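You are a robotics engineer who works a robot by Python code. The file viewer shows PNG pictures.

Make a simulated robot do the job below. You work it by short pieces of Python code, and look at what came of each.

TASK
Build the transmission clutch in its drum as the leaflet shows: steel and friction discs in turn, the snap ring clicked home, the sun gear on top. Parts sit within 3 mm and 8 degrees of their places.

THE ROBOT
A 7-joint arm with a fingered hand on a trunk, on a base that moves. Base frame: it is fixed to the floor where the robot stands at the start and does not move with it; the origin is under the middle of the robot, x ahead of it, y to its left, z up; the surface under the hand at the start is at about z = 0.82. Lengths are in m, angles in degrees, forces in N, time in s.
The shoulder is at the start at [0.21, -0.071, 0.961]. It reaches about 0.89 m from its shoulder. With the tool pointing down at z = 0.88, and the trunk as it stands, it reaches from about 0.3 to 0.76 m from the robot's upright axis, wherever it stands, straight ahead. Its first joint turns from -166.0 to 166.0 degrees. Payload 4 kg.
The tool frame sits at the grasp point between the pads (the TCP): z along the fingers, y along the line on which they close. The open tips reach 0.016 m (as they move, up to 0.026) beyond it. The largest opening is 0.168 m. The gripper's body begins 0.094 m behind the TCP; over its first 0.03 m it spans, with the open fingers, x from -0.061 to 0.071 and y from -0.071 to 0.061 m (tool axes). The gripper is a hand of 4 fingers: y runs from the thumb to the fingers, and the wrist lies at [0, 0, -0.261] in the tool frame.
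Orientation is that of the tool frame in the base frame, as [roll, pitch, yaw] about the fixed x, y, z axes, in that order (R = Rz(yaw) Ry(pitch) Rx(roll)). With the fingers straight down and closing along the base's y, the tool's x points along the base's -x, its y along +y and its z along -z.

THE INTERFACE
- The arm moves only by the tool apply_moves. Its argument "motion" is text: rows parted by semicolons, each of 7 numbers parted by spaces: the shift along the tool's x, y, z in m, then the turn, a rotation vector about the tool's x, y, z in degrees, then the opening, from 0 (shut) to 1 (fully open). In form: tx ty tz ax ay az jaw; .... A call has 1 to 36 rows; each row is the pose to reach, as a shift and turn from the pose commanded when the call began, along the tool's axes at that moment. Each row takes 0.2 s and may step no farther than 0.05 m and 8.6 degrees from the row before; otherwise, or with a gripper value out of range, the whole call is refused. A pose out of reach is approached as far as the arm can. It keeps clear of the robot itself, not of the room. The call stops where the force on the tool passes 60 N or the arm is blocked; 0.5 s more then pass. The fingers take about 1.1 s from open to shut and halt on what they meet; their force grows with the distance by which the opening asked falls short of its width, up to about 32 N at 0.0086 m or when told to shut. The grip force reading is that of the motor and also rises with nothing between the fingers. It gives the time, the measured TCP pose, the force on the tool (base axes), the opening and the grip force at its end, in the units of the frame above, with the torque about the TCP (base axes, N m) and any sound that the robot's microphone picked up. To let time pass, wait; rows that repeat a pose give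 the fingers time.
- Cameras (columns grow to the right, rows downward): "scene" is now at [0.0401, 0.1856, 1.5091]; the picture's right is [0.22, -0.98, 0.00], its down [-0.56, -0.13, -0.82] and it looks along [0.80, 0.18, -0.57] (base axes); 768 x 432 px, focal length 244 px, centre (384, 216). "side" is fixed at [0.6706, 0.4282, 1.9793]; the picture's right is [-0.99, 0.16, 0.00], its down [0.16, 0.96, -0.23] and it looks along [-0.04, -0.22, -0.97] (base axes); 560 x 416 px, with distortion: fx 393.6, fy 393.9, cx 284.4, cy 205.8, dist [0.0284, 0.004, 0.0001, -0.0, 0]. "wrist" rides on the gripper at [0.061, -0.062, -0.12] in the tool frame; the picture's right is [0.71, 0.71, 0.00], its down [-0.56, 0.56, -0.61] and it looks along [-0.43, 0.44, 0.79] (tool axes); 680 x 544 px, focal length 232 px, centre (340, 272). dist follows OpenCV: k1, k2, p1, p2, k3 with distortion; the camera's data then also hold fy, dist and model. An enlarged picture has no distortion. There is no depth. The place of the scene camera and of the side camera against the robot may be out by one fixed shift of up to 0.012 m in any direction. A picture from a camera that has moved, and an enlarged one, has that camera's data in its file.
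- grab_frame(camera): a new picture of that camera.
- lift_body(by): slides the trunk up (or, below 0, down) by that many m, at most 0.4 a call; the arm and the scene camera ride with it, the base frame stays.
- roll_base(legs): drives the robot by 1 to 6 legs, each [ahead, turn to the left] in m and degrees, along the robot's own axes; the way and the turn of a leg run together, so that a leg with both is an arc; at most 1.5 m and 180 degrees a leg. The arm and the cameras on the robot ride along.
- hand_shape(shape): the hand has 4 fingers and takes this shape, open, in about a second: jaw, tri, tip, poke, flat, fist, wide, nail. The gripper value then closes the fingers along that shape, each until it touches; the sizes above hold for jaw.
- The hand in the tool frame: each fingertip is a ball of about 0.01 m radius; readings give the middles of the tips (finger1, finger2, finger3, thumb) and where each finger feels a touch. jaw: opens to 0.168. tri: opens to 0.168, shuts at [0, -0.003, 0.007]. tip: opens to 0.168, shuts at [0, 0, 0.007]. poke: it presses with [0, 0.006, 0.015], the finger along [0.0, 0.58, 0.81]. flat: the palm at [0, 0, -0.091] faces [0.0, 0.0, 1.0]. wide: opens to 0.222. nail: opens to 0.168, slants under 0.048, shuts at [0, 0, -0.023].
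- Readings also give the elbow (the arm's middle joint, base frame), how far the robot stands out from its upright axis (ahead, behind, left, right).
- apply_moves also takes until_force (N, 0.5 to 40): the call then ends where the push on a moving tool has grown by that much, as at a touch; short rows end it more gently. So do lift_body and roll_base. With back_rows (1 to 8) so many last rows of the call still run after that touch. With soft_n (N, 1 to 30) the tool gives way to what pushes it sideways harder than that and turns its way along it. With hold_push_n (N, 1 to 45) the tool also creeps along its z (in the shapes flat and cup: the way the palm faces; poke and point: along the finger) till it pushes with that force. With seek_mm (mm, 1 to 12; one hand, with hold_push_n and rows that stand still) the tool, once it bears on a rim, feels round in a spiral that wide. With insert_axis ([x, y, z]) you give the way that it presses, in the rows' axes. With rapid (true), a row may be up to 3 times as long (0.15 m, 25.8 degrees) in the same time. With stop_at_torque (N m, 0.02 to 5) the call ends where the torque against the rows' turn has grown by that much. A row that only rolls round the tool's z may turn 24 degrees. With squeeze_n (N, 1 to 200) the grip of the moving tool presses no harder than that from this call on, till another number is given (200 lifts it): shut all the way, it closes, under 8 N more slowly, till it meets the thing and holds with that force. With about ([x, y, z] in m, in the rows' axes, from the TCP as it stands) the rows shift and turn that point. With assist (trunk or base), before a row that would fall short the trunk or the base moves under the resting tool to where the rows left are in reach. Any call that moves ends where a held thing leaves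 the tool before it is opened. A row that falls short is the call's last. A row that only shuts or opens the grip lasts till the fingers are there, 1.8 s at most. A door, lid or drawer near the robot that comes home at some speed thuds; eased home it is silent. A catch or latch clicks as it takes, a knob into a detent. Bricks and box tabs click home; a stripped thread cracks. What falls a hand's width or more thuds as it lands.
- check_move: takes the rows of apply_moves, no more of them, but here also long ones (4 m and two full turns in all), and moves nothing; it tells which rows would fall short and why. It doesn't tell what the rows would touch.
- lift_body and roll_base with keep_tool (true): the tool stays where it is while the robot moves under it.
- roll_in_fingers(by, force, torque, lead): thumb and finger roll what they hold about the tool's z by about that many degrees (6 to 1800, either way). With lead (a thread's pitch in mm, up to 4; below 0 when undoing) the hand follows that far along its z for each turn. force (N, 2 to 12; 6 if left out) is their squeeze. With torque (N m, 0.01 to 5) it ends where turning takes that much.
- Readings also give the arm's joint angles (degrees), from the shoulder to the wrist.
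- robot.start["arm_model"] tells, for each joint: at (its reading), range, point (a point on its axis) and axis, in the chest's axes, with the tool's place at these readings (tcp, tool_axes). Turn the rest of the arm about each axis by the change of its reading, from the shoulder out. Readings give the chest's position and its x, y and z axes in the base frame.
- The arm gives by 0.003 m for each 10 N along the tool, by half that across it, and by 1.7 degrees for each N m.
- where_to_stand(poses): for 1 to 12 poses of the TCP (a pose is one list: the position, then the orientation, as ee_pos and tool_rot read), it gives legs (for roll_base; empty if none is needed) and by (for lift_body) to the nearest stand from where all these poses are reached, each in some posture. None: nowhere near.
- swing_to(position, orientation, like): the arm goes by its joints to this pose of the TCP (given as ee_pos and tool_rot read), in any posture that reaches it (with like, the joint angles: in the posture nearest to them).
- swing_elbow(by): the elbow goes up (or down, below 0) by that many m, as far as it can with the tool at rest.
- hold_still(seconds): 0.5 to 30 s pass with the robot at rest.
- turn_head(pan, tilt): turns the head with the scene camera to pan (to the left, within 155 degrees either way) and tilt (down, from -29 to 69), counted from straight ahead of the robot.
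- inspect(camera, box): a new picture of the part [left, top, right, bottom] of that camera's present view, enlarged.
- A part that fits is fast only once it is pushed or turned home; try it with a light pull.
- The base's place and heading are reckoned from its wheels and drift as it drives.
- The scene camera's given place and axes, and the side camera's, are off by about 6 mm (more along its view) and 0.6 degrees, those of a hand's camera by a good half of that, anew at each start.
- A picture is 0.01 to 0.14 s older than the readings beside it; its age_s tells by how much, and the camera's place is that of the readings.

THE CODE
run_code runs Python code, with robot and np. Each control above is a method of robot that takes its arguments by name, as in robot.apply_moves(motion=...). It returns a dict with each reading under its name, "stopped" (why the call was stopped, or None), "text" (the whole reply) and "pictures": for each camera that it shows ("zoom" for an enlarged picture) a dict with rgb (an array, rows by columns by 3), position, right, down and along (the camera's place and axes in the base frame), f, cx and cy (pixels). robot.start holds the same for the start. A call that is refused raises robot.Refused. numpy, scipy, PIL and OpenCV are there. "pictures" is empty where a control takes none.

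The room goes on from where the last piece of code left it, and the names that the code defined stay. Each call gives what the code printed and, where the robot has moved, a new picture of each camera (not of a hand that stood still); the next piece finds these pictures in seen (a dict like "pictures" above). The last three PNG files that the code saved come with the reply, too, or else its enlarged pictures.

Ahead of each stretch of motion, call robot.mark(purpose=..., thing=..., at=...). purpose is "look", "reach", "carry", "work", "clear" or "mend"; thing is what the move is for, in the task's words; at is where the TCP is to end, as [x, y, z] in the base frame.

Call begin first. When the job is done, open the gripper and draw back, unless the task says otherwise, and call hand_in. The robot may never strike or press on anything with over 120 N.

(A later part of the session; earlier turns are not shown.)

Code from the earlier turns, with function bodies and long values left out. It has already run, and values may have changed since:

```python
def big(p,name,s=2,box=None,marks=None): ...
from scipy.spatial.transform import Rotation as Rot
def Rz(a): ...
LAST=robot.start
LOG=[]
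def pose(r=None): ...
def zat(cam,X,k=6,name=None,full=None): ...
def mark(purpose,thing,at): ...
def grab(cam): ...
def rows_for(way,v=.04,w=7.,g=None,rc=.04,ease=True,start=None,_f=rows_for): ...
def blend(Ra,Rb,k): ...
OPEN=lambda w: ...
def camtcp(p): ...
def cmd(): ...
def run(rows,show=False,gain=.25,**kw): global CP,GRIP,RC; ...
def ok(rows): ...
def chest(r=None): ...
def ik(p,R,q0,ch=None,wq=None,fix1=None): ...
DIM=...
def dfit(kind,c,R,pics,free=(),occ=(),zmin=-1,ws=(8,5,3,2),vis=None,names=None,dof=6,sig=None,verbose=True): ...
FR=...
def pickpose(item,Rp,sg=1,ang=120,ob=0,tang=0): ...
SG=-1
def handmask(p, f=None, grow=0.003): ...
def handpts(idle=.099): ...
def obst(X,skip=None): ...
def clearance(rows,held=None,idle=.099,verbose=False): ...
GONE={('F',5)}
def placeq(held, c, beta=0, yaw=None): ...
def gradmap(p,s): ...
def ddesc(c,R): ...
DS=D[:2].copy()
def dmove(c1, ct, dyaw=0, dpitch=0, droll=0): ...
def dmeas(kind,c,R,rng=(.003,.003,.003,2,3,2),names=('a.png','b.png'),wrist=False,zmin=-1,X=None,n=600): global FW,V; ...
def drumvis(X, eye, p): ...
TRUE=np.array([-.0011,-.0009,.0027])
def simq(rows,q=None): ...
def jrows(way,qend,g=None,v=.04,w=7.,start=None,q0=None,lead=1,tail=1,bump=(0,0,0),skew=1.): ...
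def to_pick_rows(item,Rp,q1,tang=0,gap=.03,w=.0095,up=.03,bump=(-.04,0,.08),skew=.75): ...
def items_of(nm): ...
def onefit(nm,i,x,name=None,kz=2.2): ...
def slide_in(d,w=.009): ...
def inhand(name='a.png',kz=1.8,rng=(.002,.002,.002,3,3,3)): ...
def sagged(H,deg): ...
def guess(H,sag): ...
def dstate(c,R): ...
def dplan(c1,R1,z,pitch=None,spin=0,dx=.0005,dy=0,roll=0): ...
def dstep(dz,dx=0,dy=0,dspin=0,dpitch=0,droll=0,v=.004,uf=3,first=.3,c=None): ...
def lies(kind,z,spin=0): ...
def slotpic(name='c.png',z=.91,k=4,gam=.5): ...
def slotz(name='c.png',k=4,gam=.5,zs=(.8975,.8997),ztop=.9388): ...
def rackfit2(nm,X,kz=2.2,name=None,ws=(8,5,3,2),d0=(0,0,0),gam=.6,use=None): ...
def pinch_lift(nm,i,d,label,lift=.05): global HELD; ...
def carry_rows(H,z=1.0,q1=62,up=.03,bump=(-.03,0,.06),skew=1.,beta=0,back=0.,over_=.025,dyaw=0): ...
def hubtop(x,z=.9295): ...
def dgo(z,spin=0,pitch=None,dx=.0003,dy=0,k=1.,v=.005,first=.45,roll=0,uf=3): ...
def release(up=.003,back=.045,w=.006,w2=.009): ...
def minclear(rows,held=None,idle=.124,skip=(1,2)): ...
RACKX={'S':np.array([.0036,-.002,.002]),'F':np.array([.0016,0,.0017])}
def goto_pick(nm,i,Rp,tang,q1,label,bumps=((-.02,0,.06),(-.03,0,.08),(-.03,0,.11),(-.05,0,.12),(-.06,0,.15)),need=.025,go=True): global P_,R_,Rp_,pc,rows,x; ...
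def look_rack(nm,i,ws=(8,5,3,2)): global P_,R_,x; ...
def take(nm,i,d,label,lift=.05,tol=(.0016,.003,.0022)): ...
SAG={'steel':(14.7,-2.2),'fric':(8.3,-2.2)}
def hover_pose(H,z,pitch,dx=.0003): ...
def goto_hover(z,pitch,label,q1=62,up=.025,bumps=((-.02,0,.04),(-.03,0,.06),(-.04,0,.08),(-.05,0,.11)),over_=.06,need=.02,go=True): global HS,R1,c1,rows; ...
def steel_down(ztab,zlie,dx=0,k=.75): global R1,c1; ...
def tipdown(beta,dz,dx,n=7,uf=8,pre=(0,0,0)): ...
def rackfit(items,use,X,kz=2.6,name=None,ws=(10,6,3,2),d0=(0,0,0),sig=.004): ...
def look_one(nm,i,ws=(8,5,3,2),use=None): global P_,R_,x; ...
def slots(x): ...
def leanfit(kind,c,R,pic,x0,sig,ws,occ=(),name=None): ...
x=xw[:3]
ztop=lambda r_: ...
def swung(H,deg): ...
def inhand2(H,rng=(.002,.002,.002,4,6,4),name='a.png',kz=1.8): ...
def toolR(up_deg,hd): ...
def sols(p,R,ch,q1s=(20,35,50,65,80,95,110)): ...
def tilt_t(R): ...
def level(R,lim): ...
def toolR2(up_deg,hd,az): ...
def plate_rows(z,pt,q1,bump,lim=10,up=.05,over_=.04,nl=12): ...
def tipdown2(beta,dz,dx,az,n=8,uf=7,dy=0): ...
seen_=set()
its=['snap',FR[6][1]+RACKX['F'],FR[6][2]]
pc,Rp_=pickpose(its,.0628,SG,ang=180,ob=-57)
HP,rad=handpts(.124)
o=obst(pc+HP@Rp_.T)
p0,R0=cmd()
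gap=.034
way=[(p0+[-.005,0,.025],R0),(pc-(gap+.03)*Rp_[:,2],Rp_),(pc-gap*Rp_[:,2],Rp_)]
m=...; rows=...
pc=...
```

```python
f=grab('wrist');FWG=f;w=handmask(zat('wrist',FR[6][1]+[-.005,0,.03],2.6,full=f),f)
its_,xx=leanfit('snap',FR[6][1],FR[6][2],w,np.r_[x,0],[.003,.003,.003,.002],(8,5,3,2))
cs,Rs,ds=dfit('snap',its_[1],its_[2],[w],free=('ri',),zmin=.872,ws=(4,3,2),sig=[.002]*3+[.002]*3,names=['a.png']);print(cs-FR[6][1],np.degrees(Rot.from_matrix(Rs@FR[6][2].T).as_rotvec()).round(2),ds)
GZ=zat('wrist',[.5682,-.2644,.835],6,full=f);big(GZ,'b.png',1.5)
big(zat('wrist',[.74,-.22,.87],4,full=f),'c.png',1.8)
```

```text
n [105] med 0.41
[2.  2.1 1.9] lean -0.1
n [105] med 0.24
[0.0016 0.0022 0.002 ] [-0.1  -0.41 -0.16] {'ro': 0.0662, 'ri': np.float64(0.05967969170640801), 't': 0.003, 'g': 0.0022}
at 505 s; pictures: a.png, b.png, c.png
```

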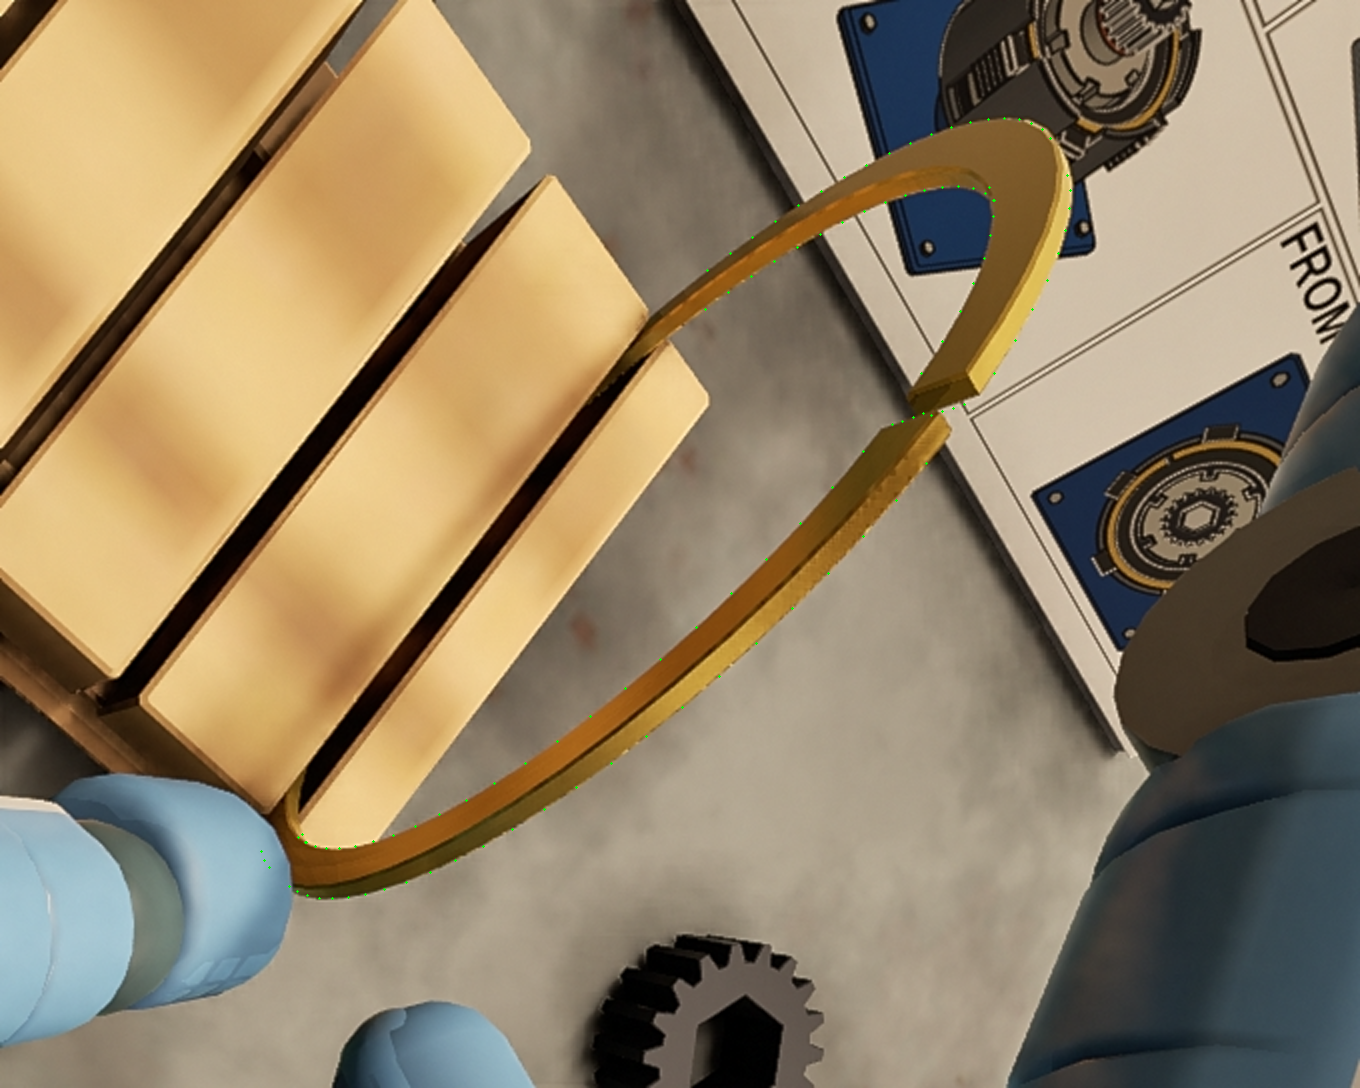

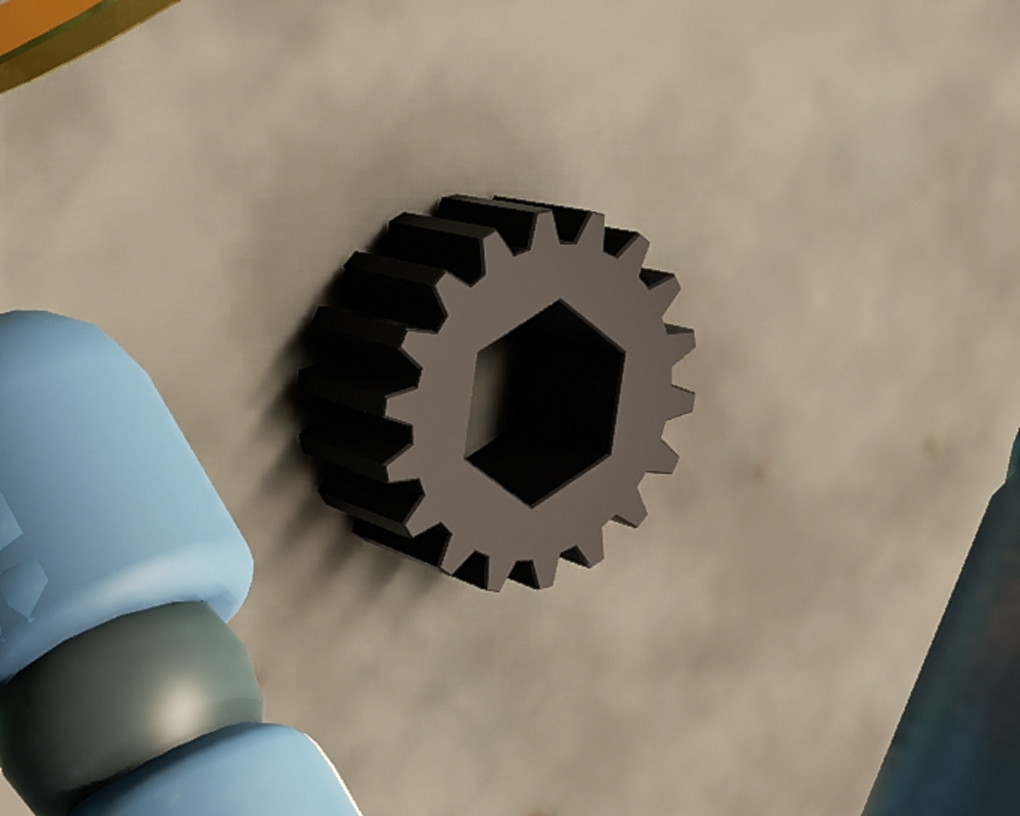

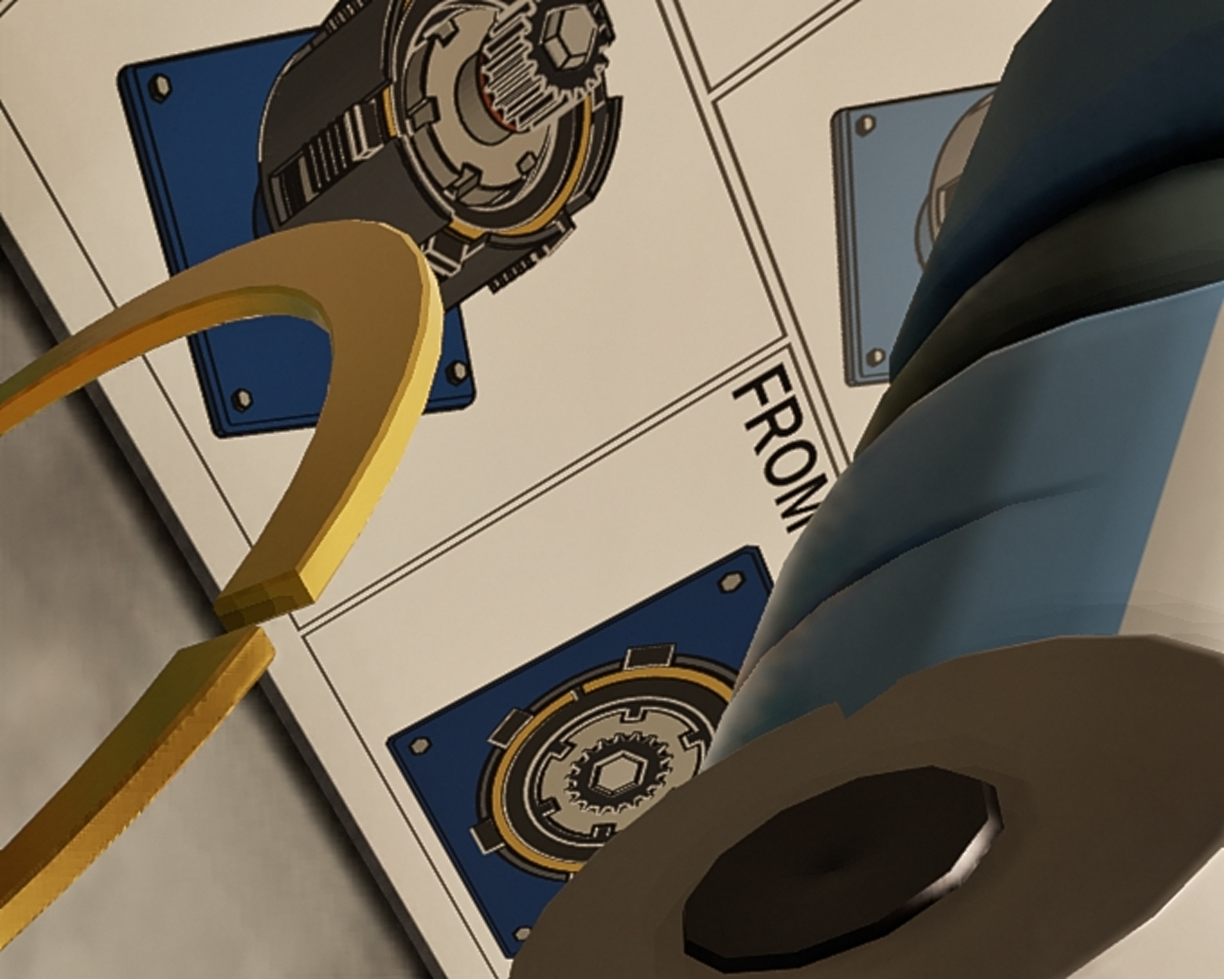

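```python
DIM['snap']['ri']=.0596
P_,R_=camtcp(f);pt_,Rt_=pickpose(['snap',cs,Rs],.0629,SG,ang=180,ob=-57);d=R_.T@(pt_-P_)+[0,0,.0004];print((d*1000).round(1))
r=slide_in(d*[.8,.7,1],w=.016)
def snap_look(c,R,name='a.png',zmin=.872,kz=2.0,ws=(8,5,3,2)):
    f=grab('wrist');w=handmask(zat('wrist',c+[-.02,0,.02],kz,full=f),f);P_,R_=camtcp(f)
    c,R,_=dfit('snap',c,R,[w],zmin=zmin,ws=ws,sig=[.003]*3+[.001]*3,names=[name]);tp=np.array(LAST['fingertips']);b=P_+R_@((tp[1]+tp[3])/2);l=R.T@(b-c)
    print('tips middle in ring: r %.1f  angle from gap %.1f  off plane %.1f'%(np.hypot(*l[:2])*1000,np.degrees(np.arctan2(l[1],l[0])),l[2]*1000),'centre in tool',(R_.T@(c-P_)*1000).round(1));return c,R,P_,R_
cs,Rs,P_,R_=snap_look(cs,Rs)
fd=grab('side');big(zat('side',cs+[-.05,0,0],10,full=fd),'b.png',1.8)
```

```text
[ 1.5 -1.  30. ]
t 507.4 p [ 0.5192 -0.1351  0.9055] rot [-179.8, -32.8, 1.6] F [-0.4, -0.2, 0.3] M [0.01, 0.02, 0.0] w 0.0162 g 0.1 stop None
    joints allow a turn about the tool's z of: [100.0, -250.0]
    err mm [-0.2  0.6  3.1] deg [-0.02 -0.03 -0.11] q [47.8, 6.0, 53.5, 57.2, -28.0, 39.9, 72.4] chest z 1.0624
    tips [[0.124, 0.0005, -0.0123], [-0.0008, 0.0172, 0.0068], [-0.1238, -0.0007, -0.0123], [-0.0004, -0.0169, 0.0074]]
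n [97] med 0.25
tips middle in ring: r 63.0  angle from gap 90.0  off plane 0.6 centre in tool [52.2 -0.1 41.4]
at 507 s; pictures: scene, wrist, side, a.png, b.png
```

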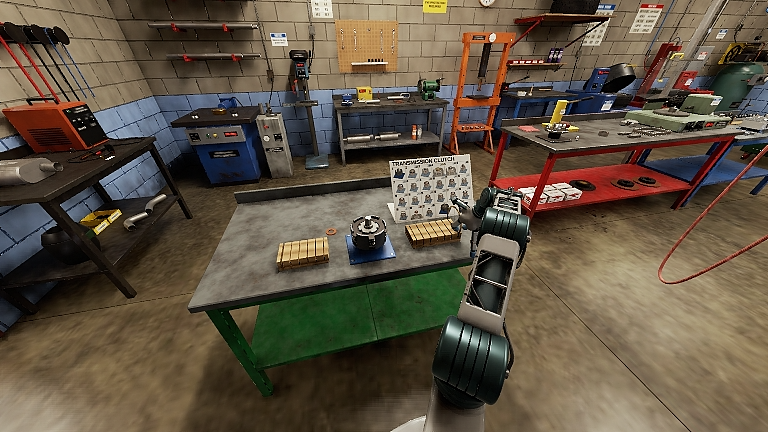

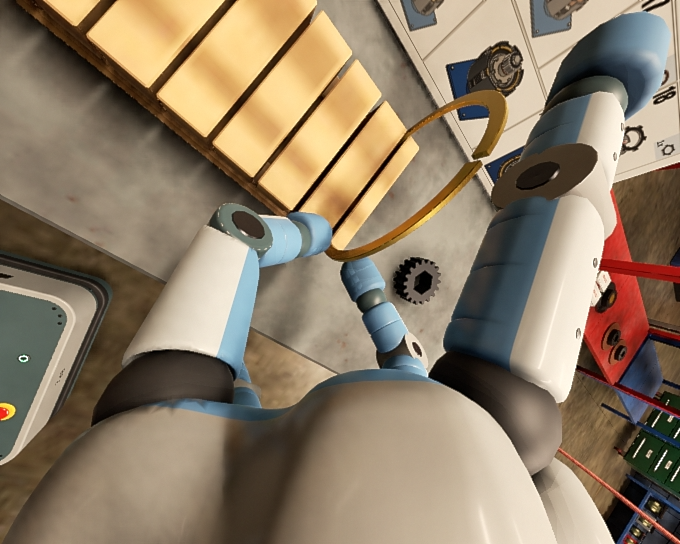

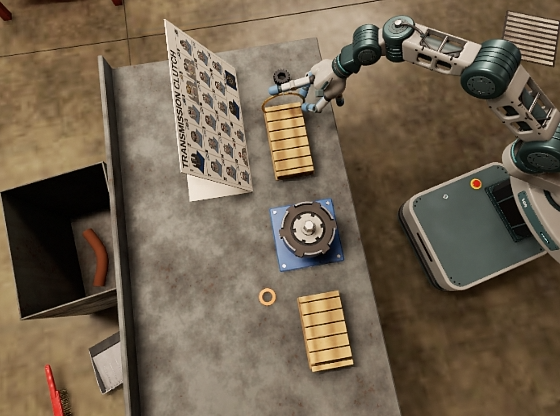

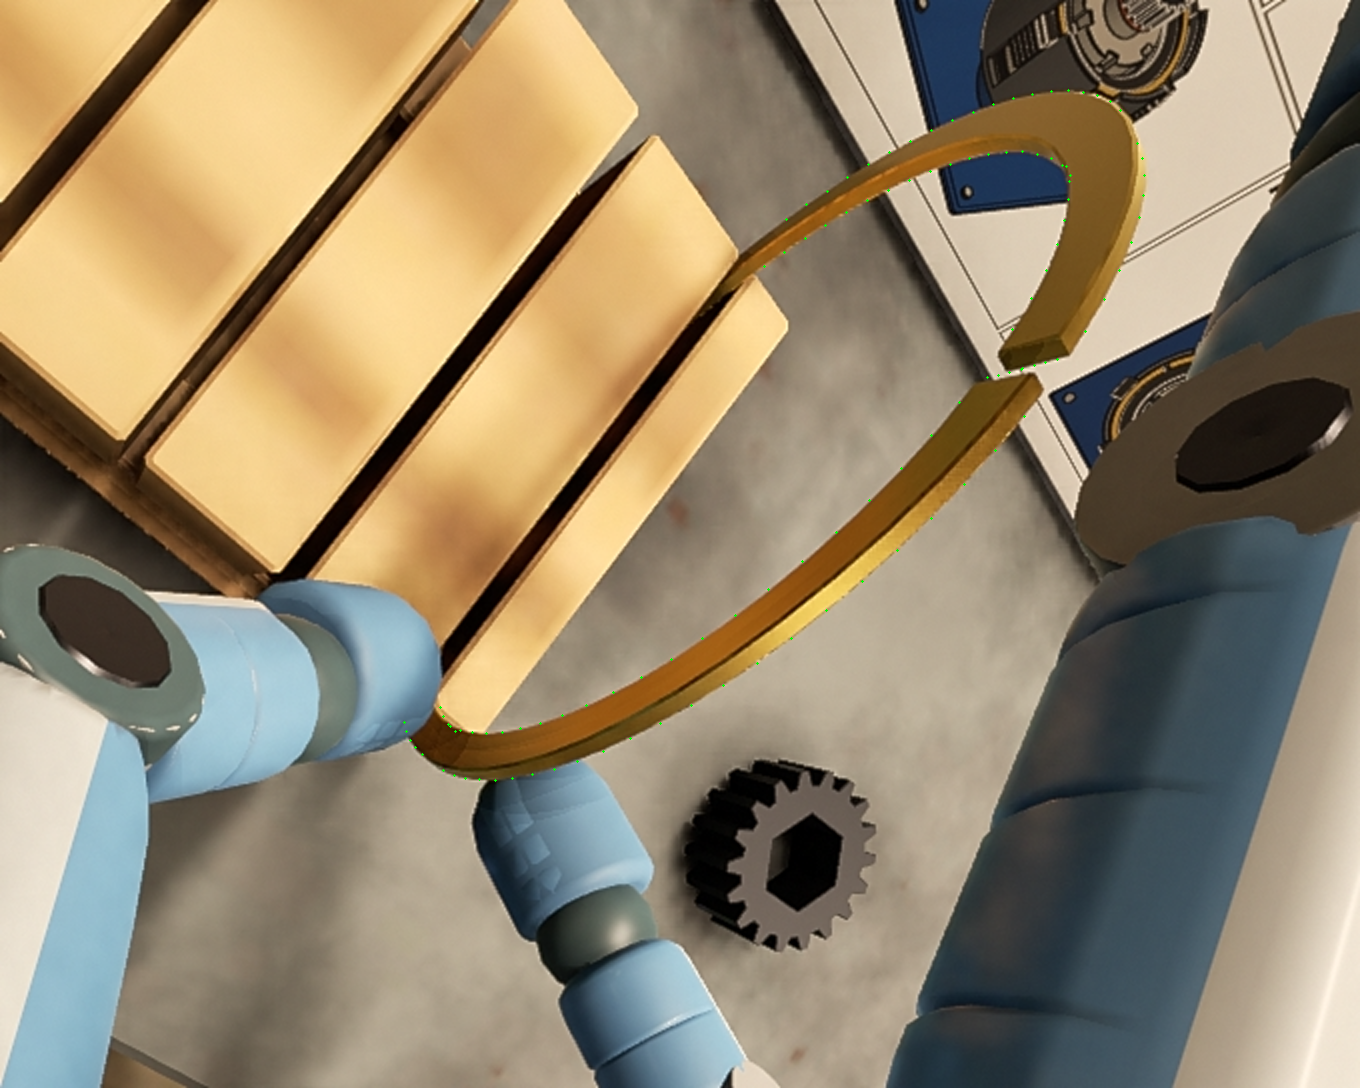

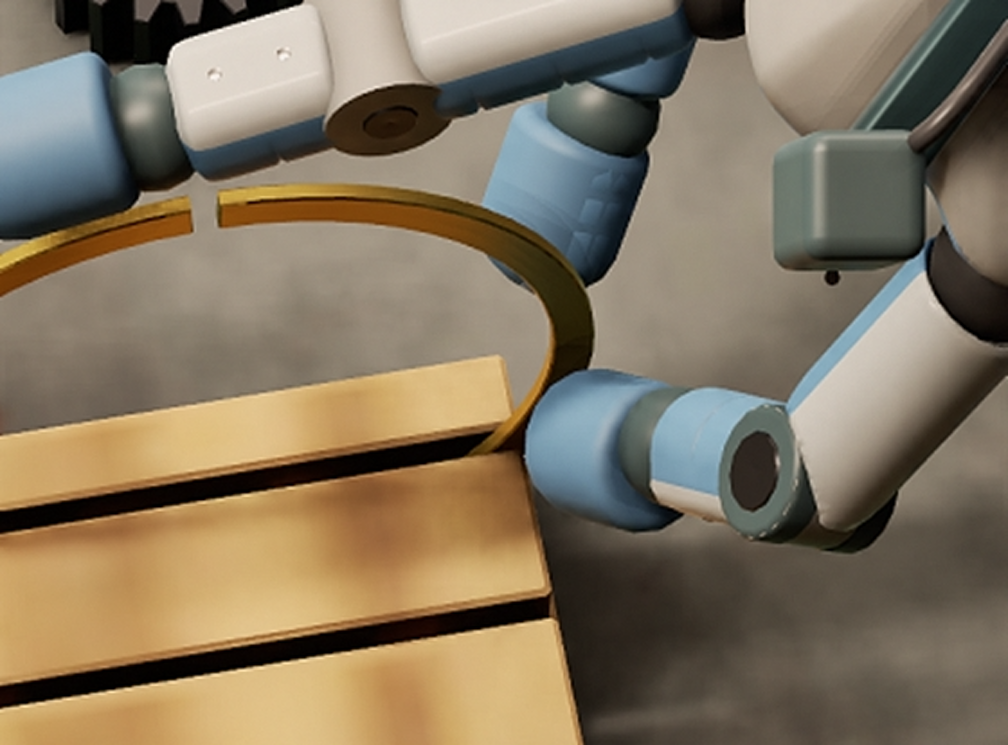

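```python
p0,R0=cmd();ex=Rs[:,1]*-1;ez=Rs[:,0];print(ex,ez)
P=lambda a:.063*(np.cos(np.radians(a))*ex+np.sin(np.radians(a))*ez)
rows=[(p0,R0,0.)]+[(p0+P(a)-P(180)+[0,0,dz],R0,0.) for a,dz in ((175,0),(165,0),(153,0),(141,0),(130,0),(121,.002),(117,.006),(117,.013),(117,.017))]
simq(rows)
if ok(rows):
    mark('carry','snap ring',rows[-1][0]);r=run(rows,squeeze_n=5,show=True)
    f=grab('wrist');P_,R_=camtcp(f);big(zat('wrist',P_+R_@[0,0,.06],1.6,full=f),'a.png',2)
```

```text
[ 0.9999  0.0124 -0.0047] [0.0046 0.0018 1.    ]
sim end [ 51.  -0.  64.  24. -38.  57.  90.] err 0.0080 min margin 22 max step 12.0
CHECK: would fall short: row 7, 8, 9, 10 (row 7: the arm can't take that pose from this posture; short by 0.01 m and 0.0 degrees; no clear posture reaches the last pose from here; it does with the base 0.1 m ahead and 0.0 to the left; it does with the tool turned by [0.0, -15.0, 0.0] degrees about the base axes; with assist the robot looks for a place from which the rows are in reach)
at 507 s; pictures: scene, wrist, side
```

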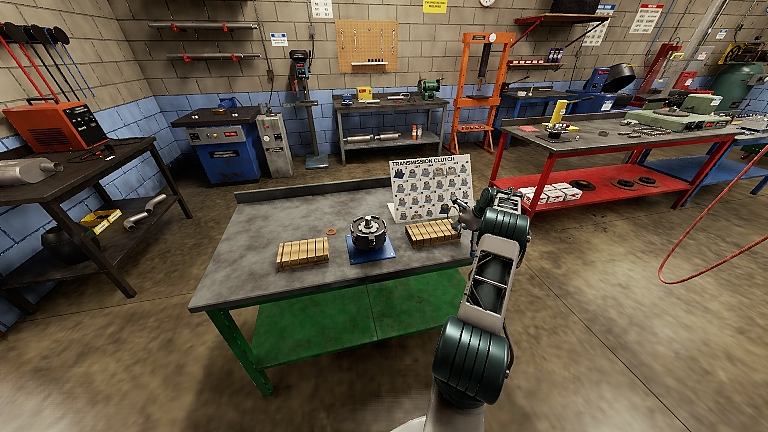

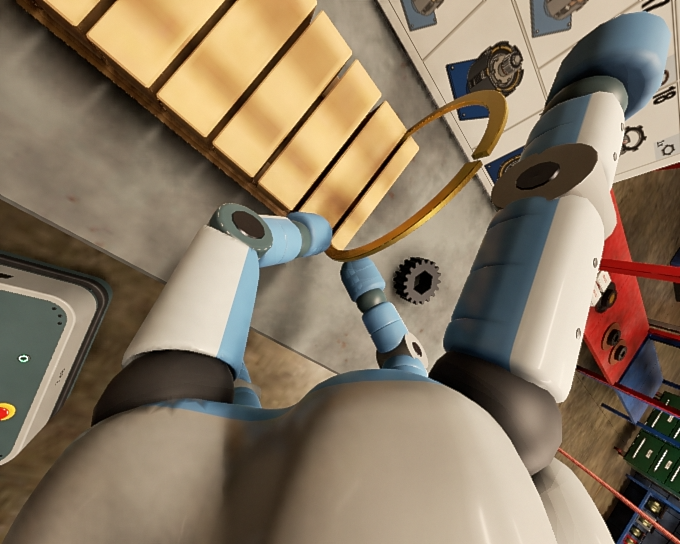

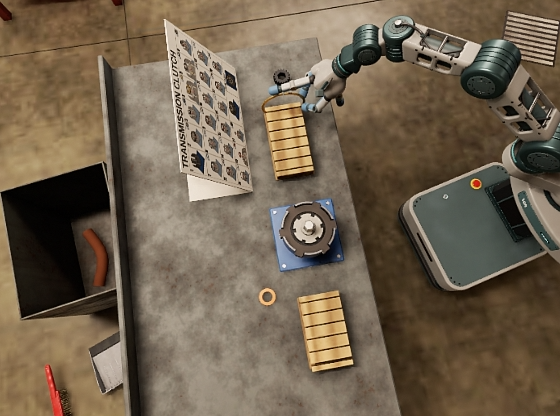

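```python
ay=np.cross(ez,ex);piv=p0+R0@[0,0,.0065]
def rw(dx,dz,tl):
    Q=Rot.from_rotvec(-ay*np.radians(tl)).as_matrix();return (piv+dx*ex+dz*ez+Q@(p0-piv),Q@R0,0.)
rows=[(p0,R0,0.)]+[rw(*a) for a in ((.0003,.005,0),(.002,.016,1),(.005,.029,2.5),(.008,.041,4),(.011,.052,5.5),(.012,.061,7),(.012,.068,7.5),(.012,.072,7.5))]
simq(rows);print(rows[-1][1][:,2])
if ok(rows):
    mark('carry','snap ring',rows[-1][0]);r=run(rows,squeeze_n=5,show=True)
    f=grab('wrist');P_,R_=camtcp(f);big(zat('wrist',P_+R_@[0,0,.06],1.6,full=f),'a.png',2)
```

```text
sim end [ 49.   6.  48.  58. -34.  37.  77.] err 0.0000 min margin 50 max step 1.0
[ 0.6464  0.0129 -0.7629]
t 510.1 p [ 0.5287 -0.1354  0.9765] rot [-179.9, -40.5, 1.6] F [-0.5, -0.5, -0.4] M [-0.02, 0.04, 0.04] w 0.0 g 5.4 stop None
    touch: [-, [0.0004, 0.0013, 0.0057], -, [0.0002, -0.001, 0.006]]
    joints allow a turn about the tool's z of: [90.0, -250.0]
    err mm [-2.3 -0.1  1.9] deg [-0.07 -0.22 -0.16] q [48.8, 6.9, 47.3, 58.0, -34.0, 37.5, 77.0] chest z 1.0624
    tips [[0.1018, -0.0009, 0.0029], [0.0002, 0.0054, 0.0057], [-0.1022, -0.0001, 0.0029], [-0.0001, -0.0071, 0.0062]]
at 510 s; pictures: scene, wrist, side, a.png
```

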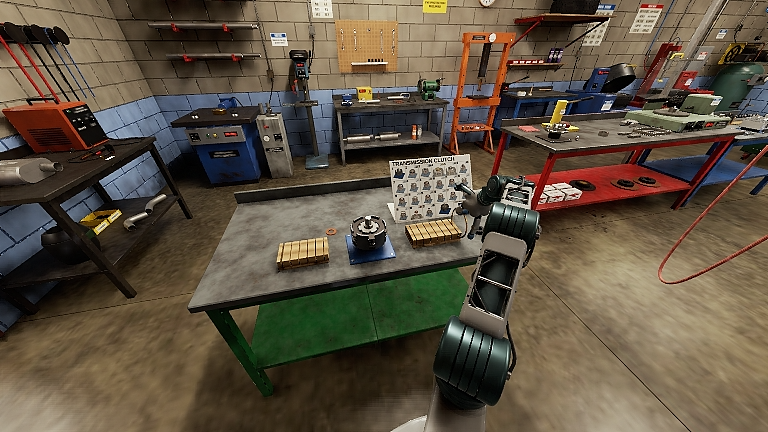

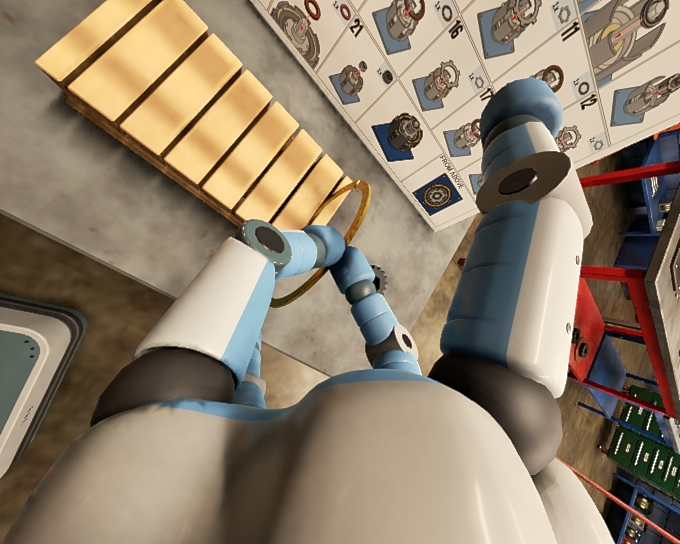

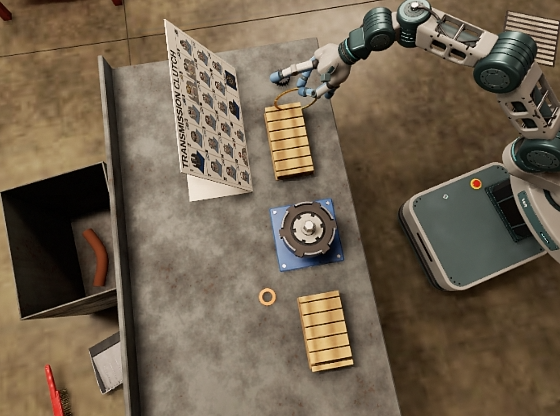

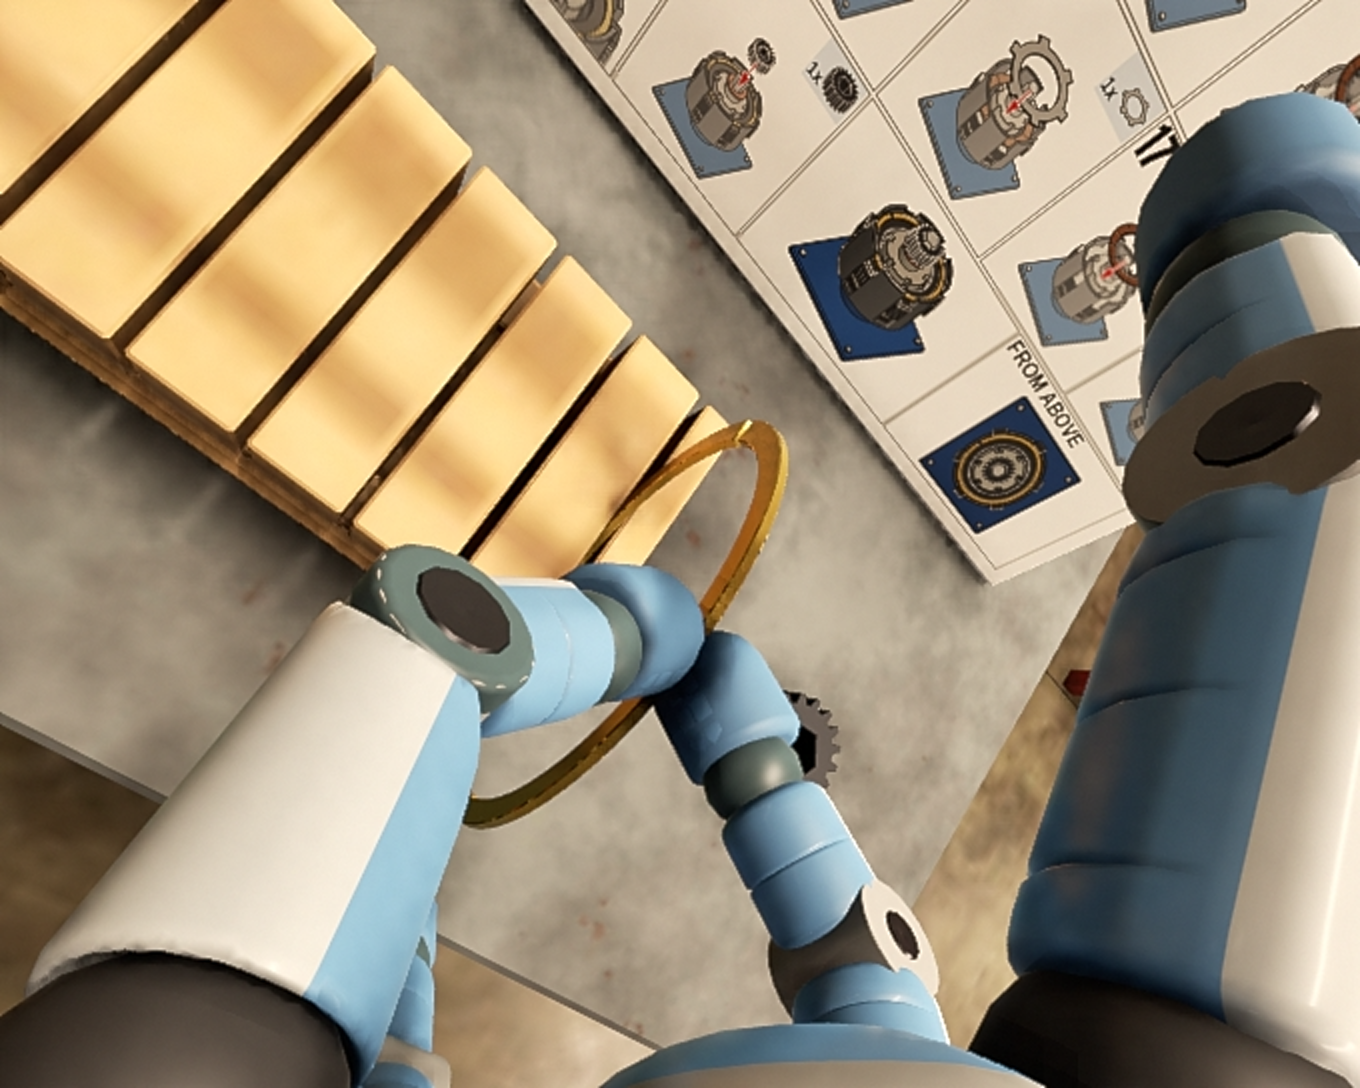

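```python
B0=np.array([0,0,.006])
def snapH(ob,sag=0,r=.063):
    u_=np.array([-np.sin(np.radians(ob)),0,np.cos(np.radians(ob))]);n_=np.array([0,1.,0]);t_=np.cross(n_,u_);Rr=np.c_[t_,np.cross(n_,t_),n_]
    Q=Rot.from_rotvec(t_*np.radians(sag)).as_matrix();return ['snap',B0+Q@(r*u_),Q@Rr]
HELD=snapH(25);GONE.add(('F',6));print(HELD)
h=inhand2(HELD,rng=(.001,.001,.001,2,15,2))
l=h[2].T@(B0-h[1]);print('pinch r %.1f angle from gap %.1f'%(np.hypot(*l[:2])*1000,np.degrees(np.arctan2(l[1],l[0]))),'OB',np.degrees(np.arctan2(-h[1][0],h[1][2]-.006)))
```

```text
['snap', array([-0.0266,  0.    ,  0.0631]), array([[ 0.9063,  0.4226,  0.    ],
       [ 0.    ,  0.    ,  1.    ],
       [ 0.4226, -0.9063,  0.    ]])]
n [92] med 0.28
in hand [-30.4  -0.3  61.5] turn [ 0.1 -2.9 -0.5] world c [ 0.5459 -0.1356  0.9102] pinch in disc [ 1.3 62.4  0.4]
pinch r 63.3 angle from gap 89.2 OB 28.664545823396995
at 510 s; pictures: a.png
```

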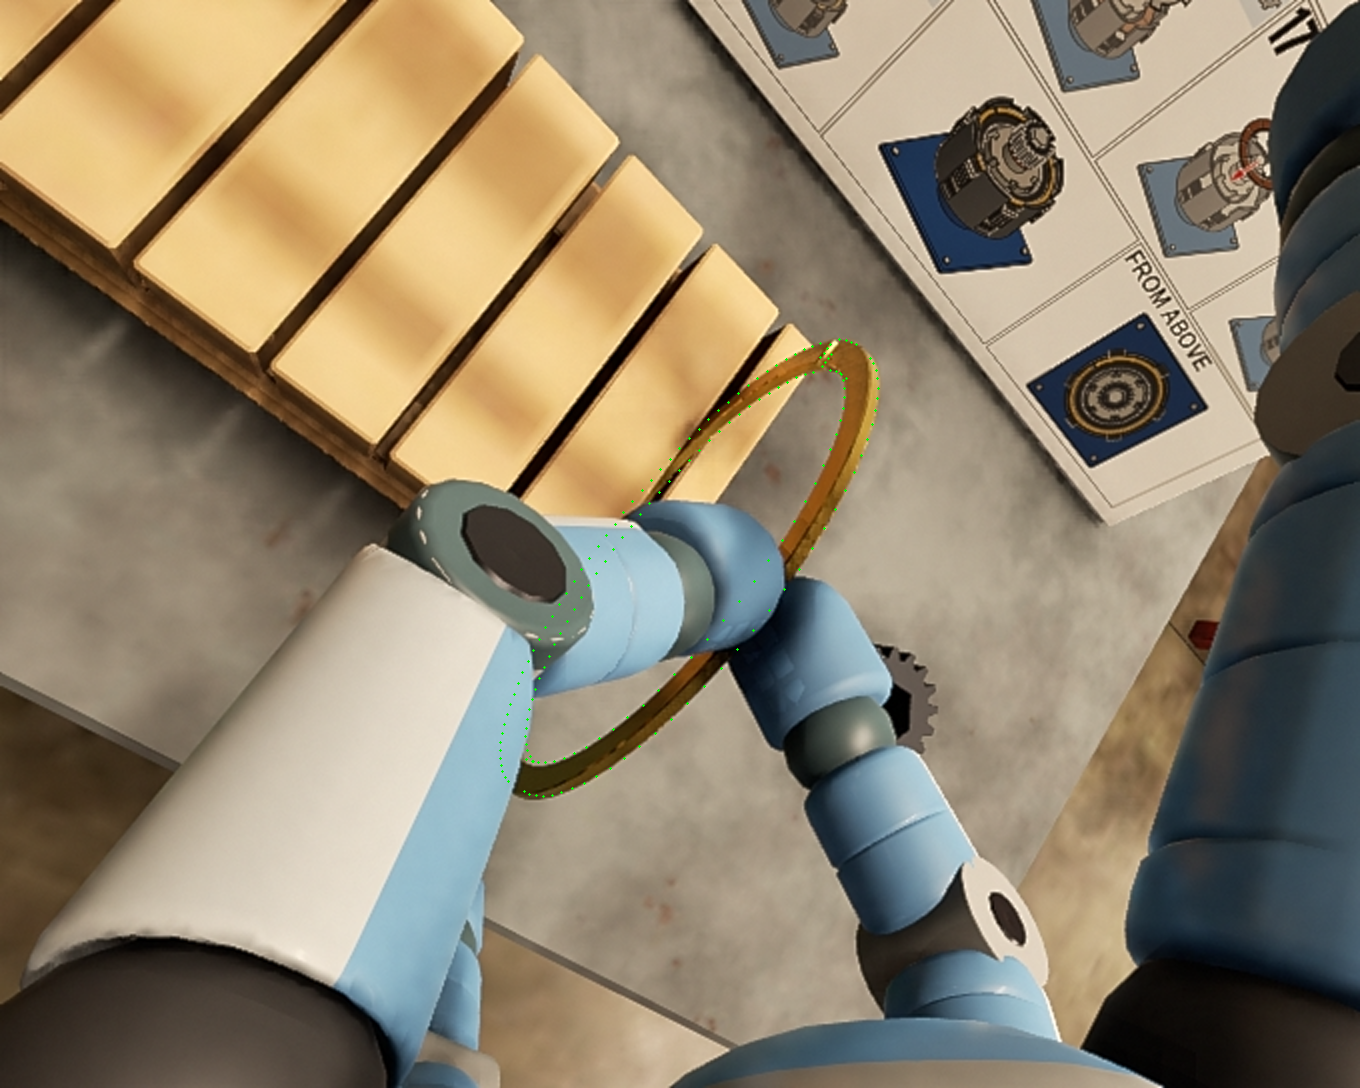

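```python
HELD=h;p0,R0=cmd();RM=R0@Rz(97) if (R0@Rz(97))[2,1]>0 else R0@Rz(-97)
pm=np.array([.50,.085,1.055]);print(RM.round(2))
way=[(p0+[-.004,0,.025],R0),(p0+[-.015,.004,.058],R0)]+[(p0+[-.015,.004,.058]+s*(pm-p0-[-.015,.004,.058]),blend(R0,RM,s)) for s in (.25,.5,.75,1)]
rows=rows_for(way,v=.025,w=6.5,g=0.,rc=.03);Q=simq(rows);print(len(rows),minclear(rows,HELD,.102,(3,0)));clearance(rows,snapH(15,10))
ph,Rh=placeq(snapH(10),[DS[0],DS[1],1.0]);simq(rows_for([(ph+[0,0,.04],Rh),(ph,Rh)],start=rows[-1][:2],g=0.),Q[-1])
if ok(rows):
    mark('carry','snap ring',[DS[0]-.068,DS[1],.96]);r=run(rows,show=True)
    h=inhand2(snapH(10,8),rng=(.001,.001,.001,10,12,6))
    l=h[2].T@(B0-h[1]);print('pinch r %.1f angle from gap %.1f'%(np.hypot(*l[:2])*1000,np.degrees(np.arctan2(l[1],l[0]))),'OB',np.degrees(np.arctan2(-h[1][0],h[1][2]-.006)))
```

```text
[[-0.11  0.75  0.65]
 [ 0.99  0.13  0.01]
 [-0.08  0.64 -0.76]]
sim end [ 37.  -3.  10.  99. -16.  31. -15.] err 0.0000 min margin 46 max step 8.0
19 0.03527139583951733
rackF78/rackF-4 rackF98/rackF19 rackF116/rackF37 rackF120/rackF40 rackF122/rackF40 rackF123/rackF42 rackF125/rackF43 rackF127/rackF45 rackF130/rackF48 rackF133/rackF50 rackF137/rackF53 rackF141/rackF56 drum144/rackF59 drum132/rackF63 drum122/rackF66 drum114/rackF69 drum106/rackF72 drum102/drum66 drum100/drum63
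sim end [ 50. -36.  36. 129. -38. -72. -37.] err 0.0000 min margin 10 max step 14.0
t 514.3 p [0.4992 0.0855 1.0578] rot [140.1, 4.7, 97.2] F [0.0, 0.2, -0.3] M [0.01, -0.02, 0.03] w 0.0 g 5.1 stop None
    touch: [-, [-0.0003, 0.0025, 0.0053], -, [-0.0003, -0.0013, 0.0075]]
    joints allow a turn about the tool's z of: [190.0, -160.0]
    err mm [-0.8  0.5  2.8] deg [-0.33  0.2   0.05] q [37.5, -3.9, 10.2, 98.8, -15.8, 31.7, -15.1] chest z 1.0629
    tips [[0.1018, -0.0009, 0.0029], [0.0001, 0.0066, 0.005], [-0.1035, 0.0001, 0.002], [-0.0001, -0.0071, 0.0062]]
n [109] med 0.22
in hand [-13.2 -16.8  64.9] turn [13.6 18.5  5.6] world c [0.53   0.0704 0.9978] pinch in disc [ 3.8 61.6  1.3]
pinch r 62.7 angle from gap 86.7 OB 12.650304882551309
at 514 s; pictures: scene, wrist, side, a.png
```

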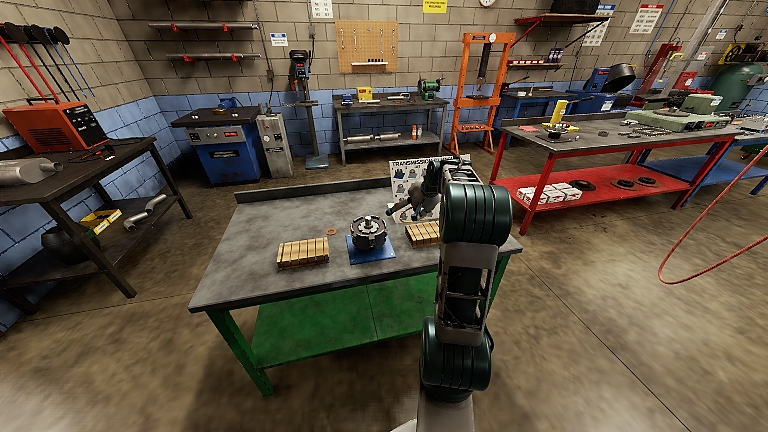

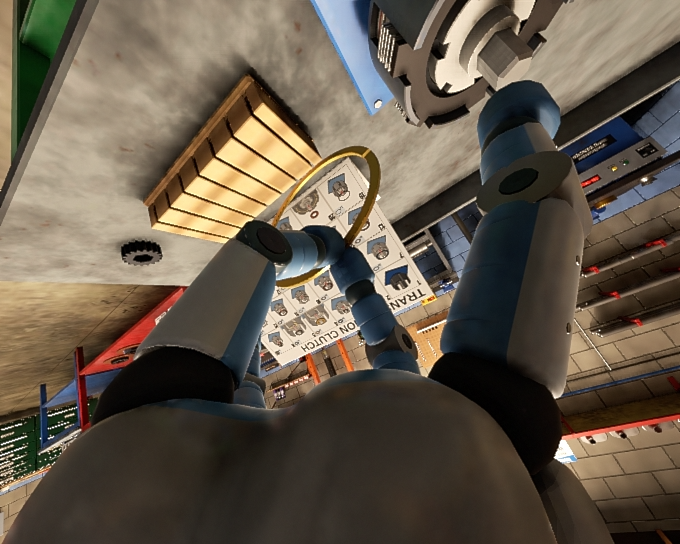

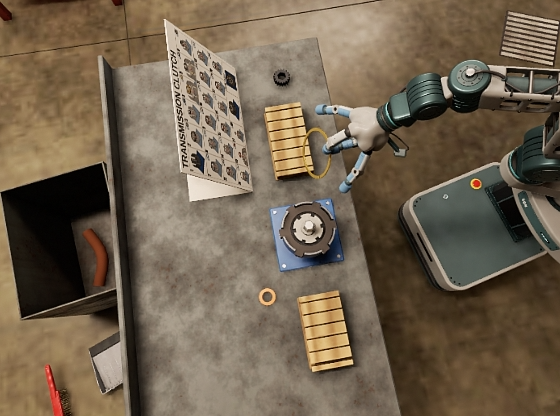

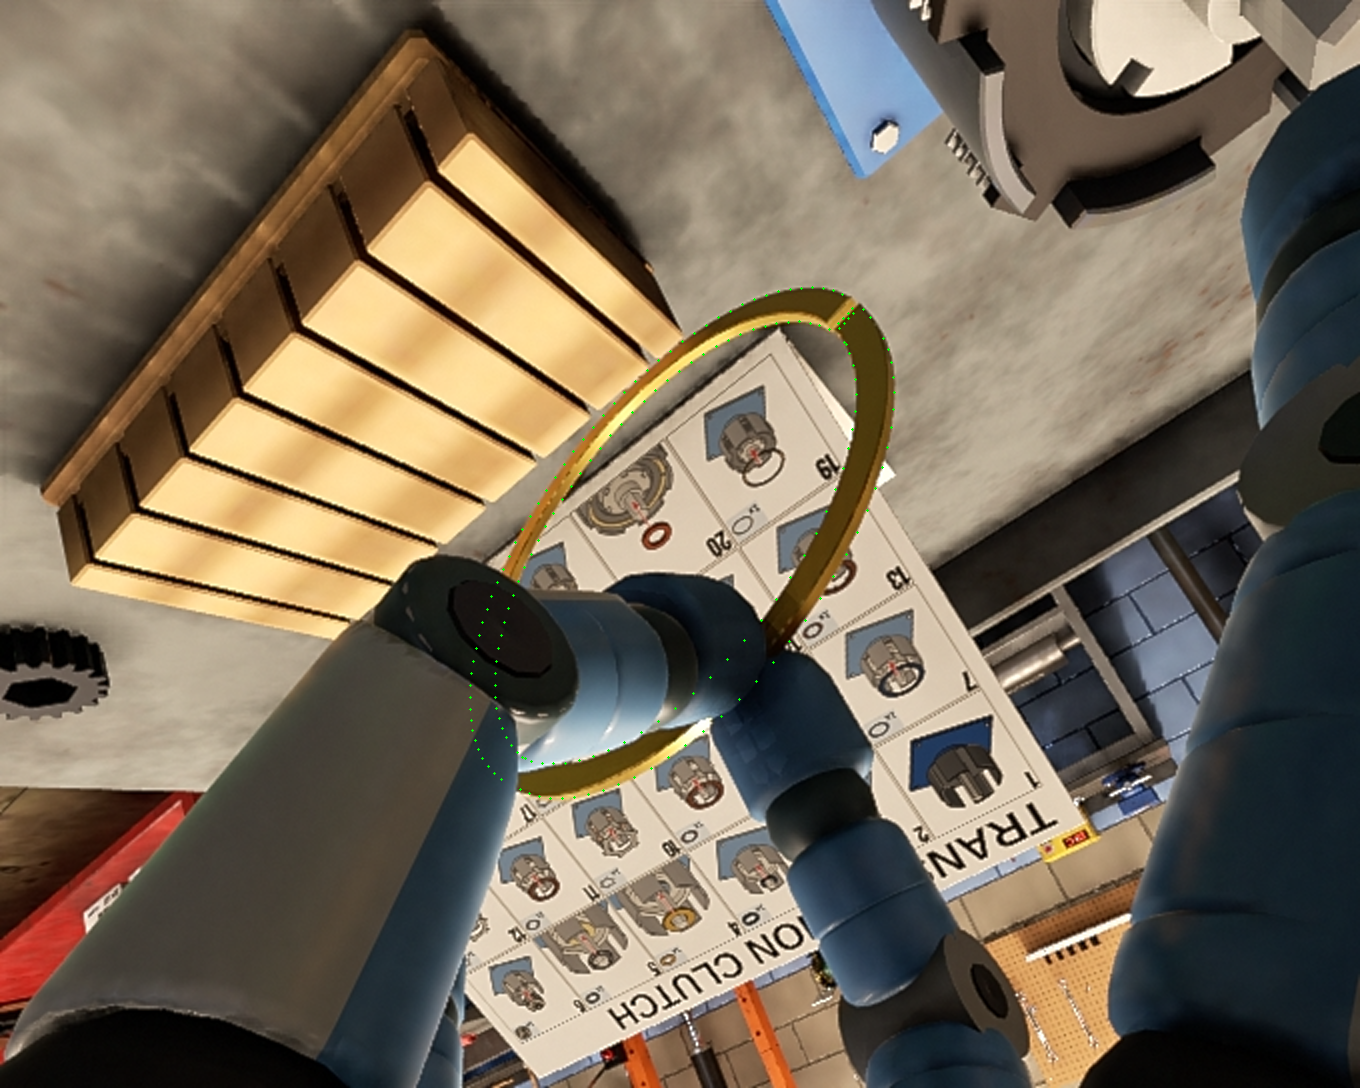

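```python
OB=11.5;HELD=snapH(OB);SAG['snap']=(12,0)
ph,Rh,HS=hover_pose(HELD,1.0,11);p0,R0=cmd()
way=[(p0+[0,.004,0],blend(R0,Rh,.03)),(p0+.5*(ph-p0)+[-.005,0,.028],blend(R0,Rh,.6)),(ph+[0,0,.035],blend(R0,Rh,.96)),(ph+[0,0,.01],Rh),(ph,Rh)]
rows=[(p0+[0,.001,0],R0,0.)]+rows_for(way,v=.022,w=5.5,g=0.,rc=.03);Q=simq(rows);print(len(rows),minclear(rows,HS,.102,(1,3)));clearance(rows,snapH(OB,16))
simq([(ph+[0,0,-.01*i],Rh,0) for i in range(1,7)],Q[-1])
if ok(rows) and minclear(rows,snapH(OB,16),.102,(1,3))>.02:
    run(rows,squeeze_n=24,show=True);h=inhand2(snapH(OB,10),rng=(.001,.001,.001,10,6,6),name='c.png')
    P_,R_=camtcp(grab('wrist'));c=P_+R_@h[1]+TRUE;c1,R1=dmeas('snap',c,R_@h[2],[.003,.003,.003,2,2,0],X=c)
```

```text
sim end [ 52. -37.  37. 127. -43. -70. -41.] err 0.0000 min margin 12 max step 10.0
14 0.031345250610414765
drum100/drum59 drum100/drum52 shaft99/drum41 shaft97/drum33 shaft96/drum32 shaft96/drum35 shaft98/shaft28 drum98/shaft25 shaft86/shaft28 drum72/shaft36 drum59/shaft49 drum43/shaft49 drum32/drum43 drum28/drum36
sim end [ 61. -50.  52. 117. -45. -75. -44.] err 0.0000 min margin 21 max step 3.0
t 517.8 p [0.5147 0.2514 1.0099] rot [88.8, 0.3, 103.2] F [0.6, -0.1, -0.7] M [0.02, 0.07, 0.02] w 0.0 g 23.5 stop None
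    touch: [-, [0.0, 0.0023, 0.0051], -, [0.0003, -0.0016, 0.0061]]
    joints allow a turn about the tool's z of: [250.0, -180.0]
    err mm [1.2 0.8 0.6] deg [-0.04 -0.24  0.09] q [51.4, -35.6, 37.8, 127.1, -47.5, -70.0, -45.7] chest z 1.0628
    tips [[0.0967, 0.0, 0.0053], [-0.0006, 0.0069, 0.0059], [-0.0982, 0.0005, 0.0051], [0.0004, -0.0049, 0.0051]]
n [108] med 0.32
in hand [-13.3 -14.2  63.8] turn [12.6 -3.5  1.5] world c [0.5791 0.2525 0.9983] pinch in disc [-2.1 60.   1.1]
n [159, 147] med 0.24
snap centre-drum mm [-0.5  1. ] z 0.9994 pitch(far down) 11.5 roll(left down) 0.6 spin 28.2
   lower ball [0.5175 0.2527 1.0089] off slot middle mm -0.1 in-hand centre [-12.2 -15.7  64.1]
at 518 s; pictures: scene, wrist, side, c.png, a.png, b.png
```

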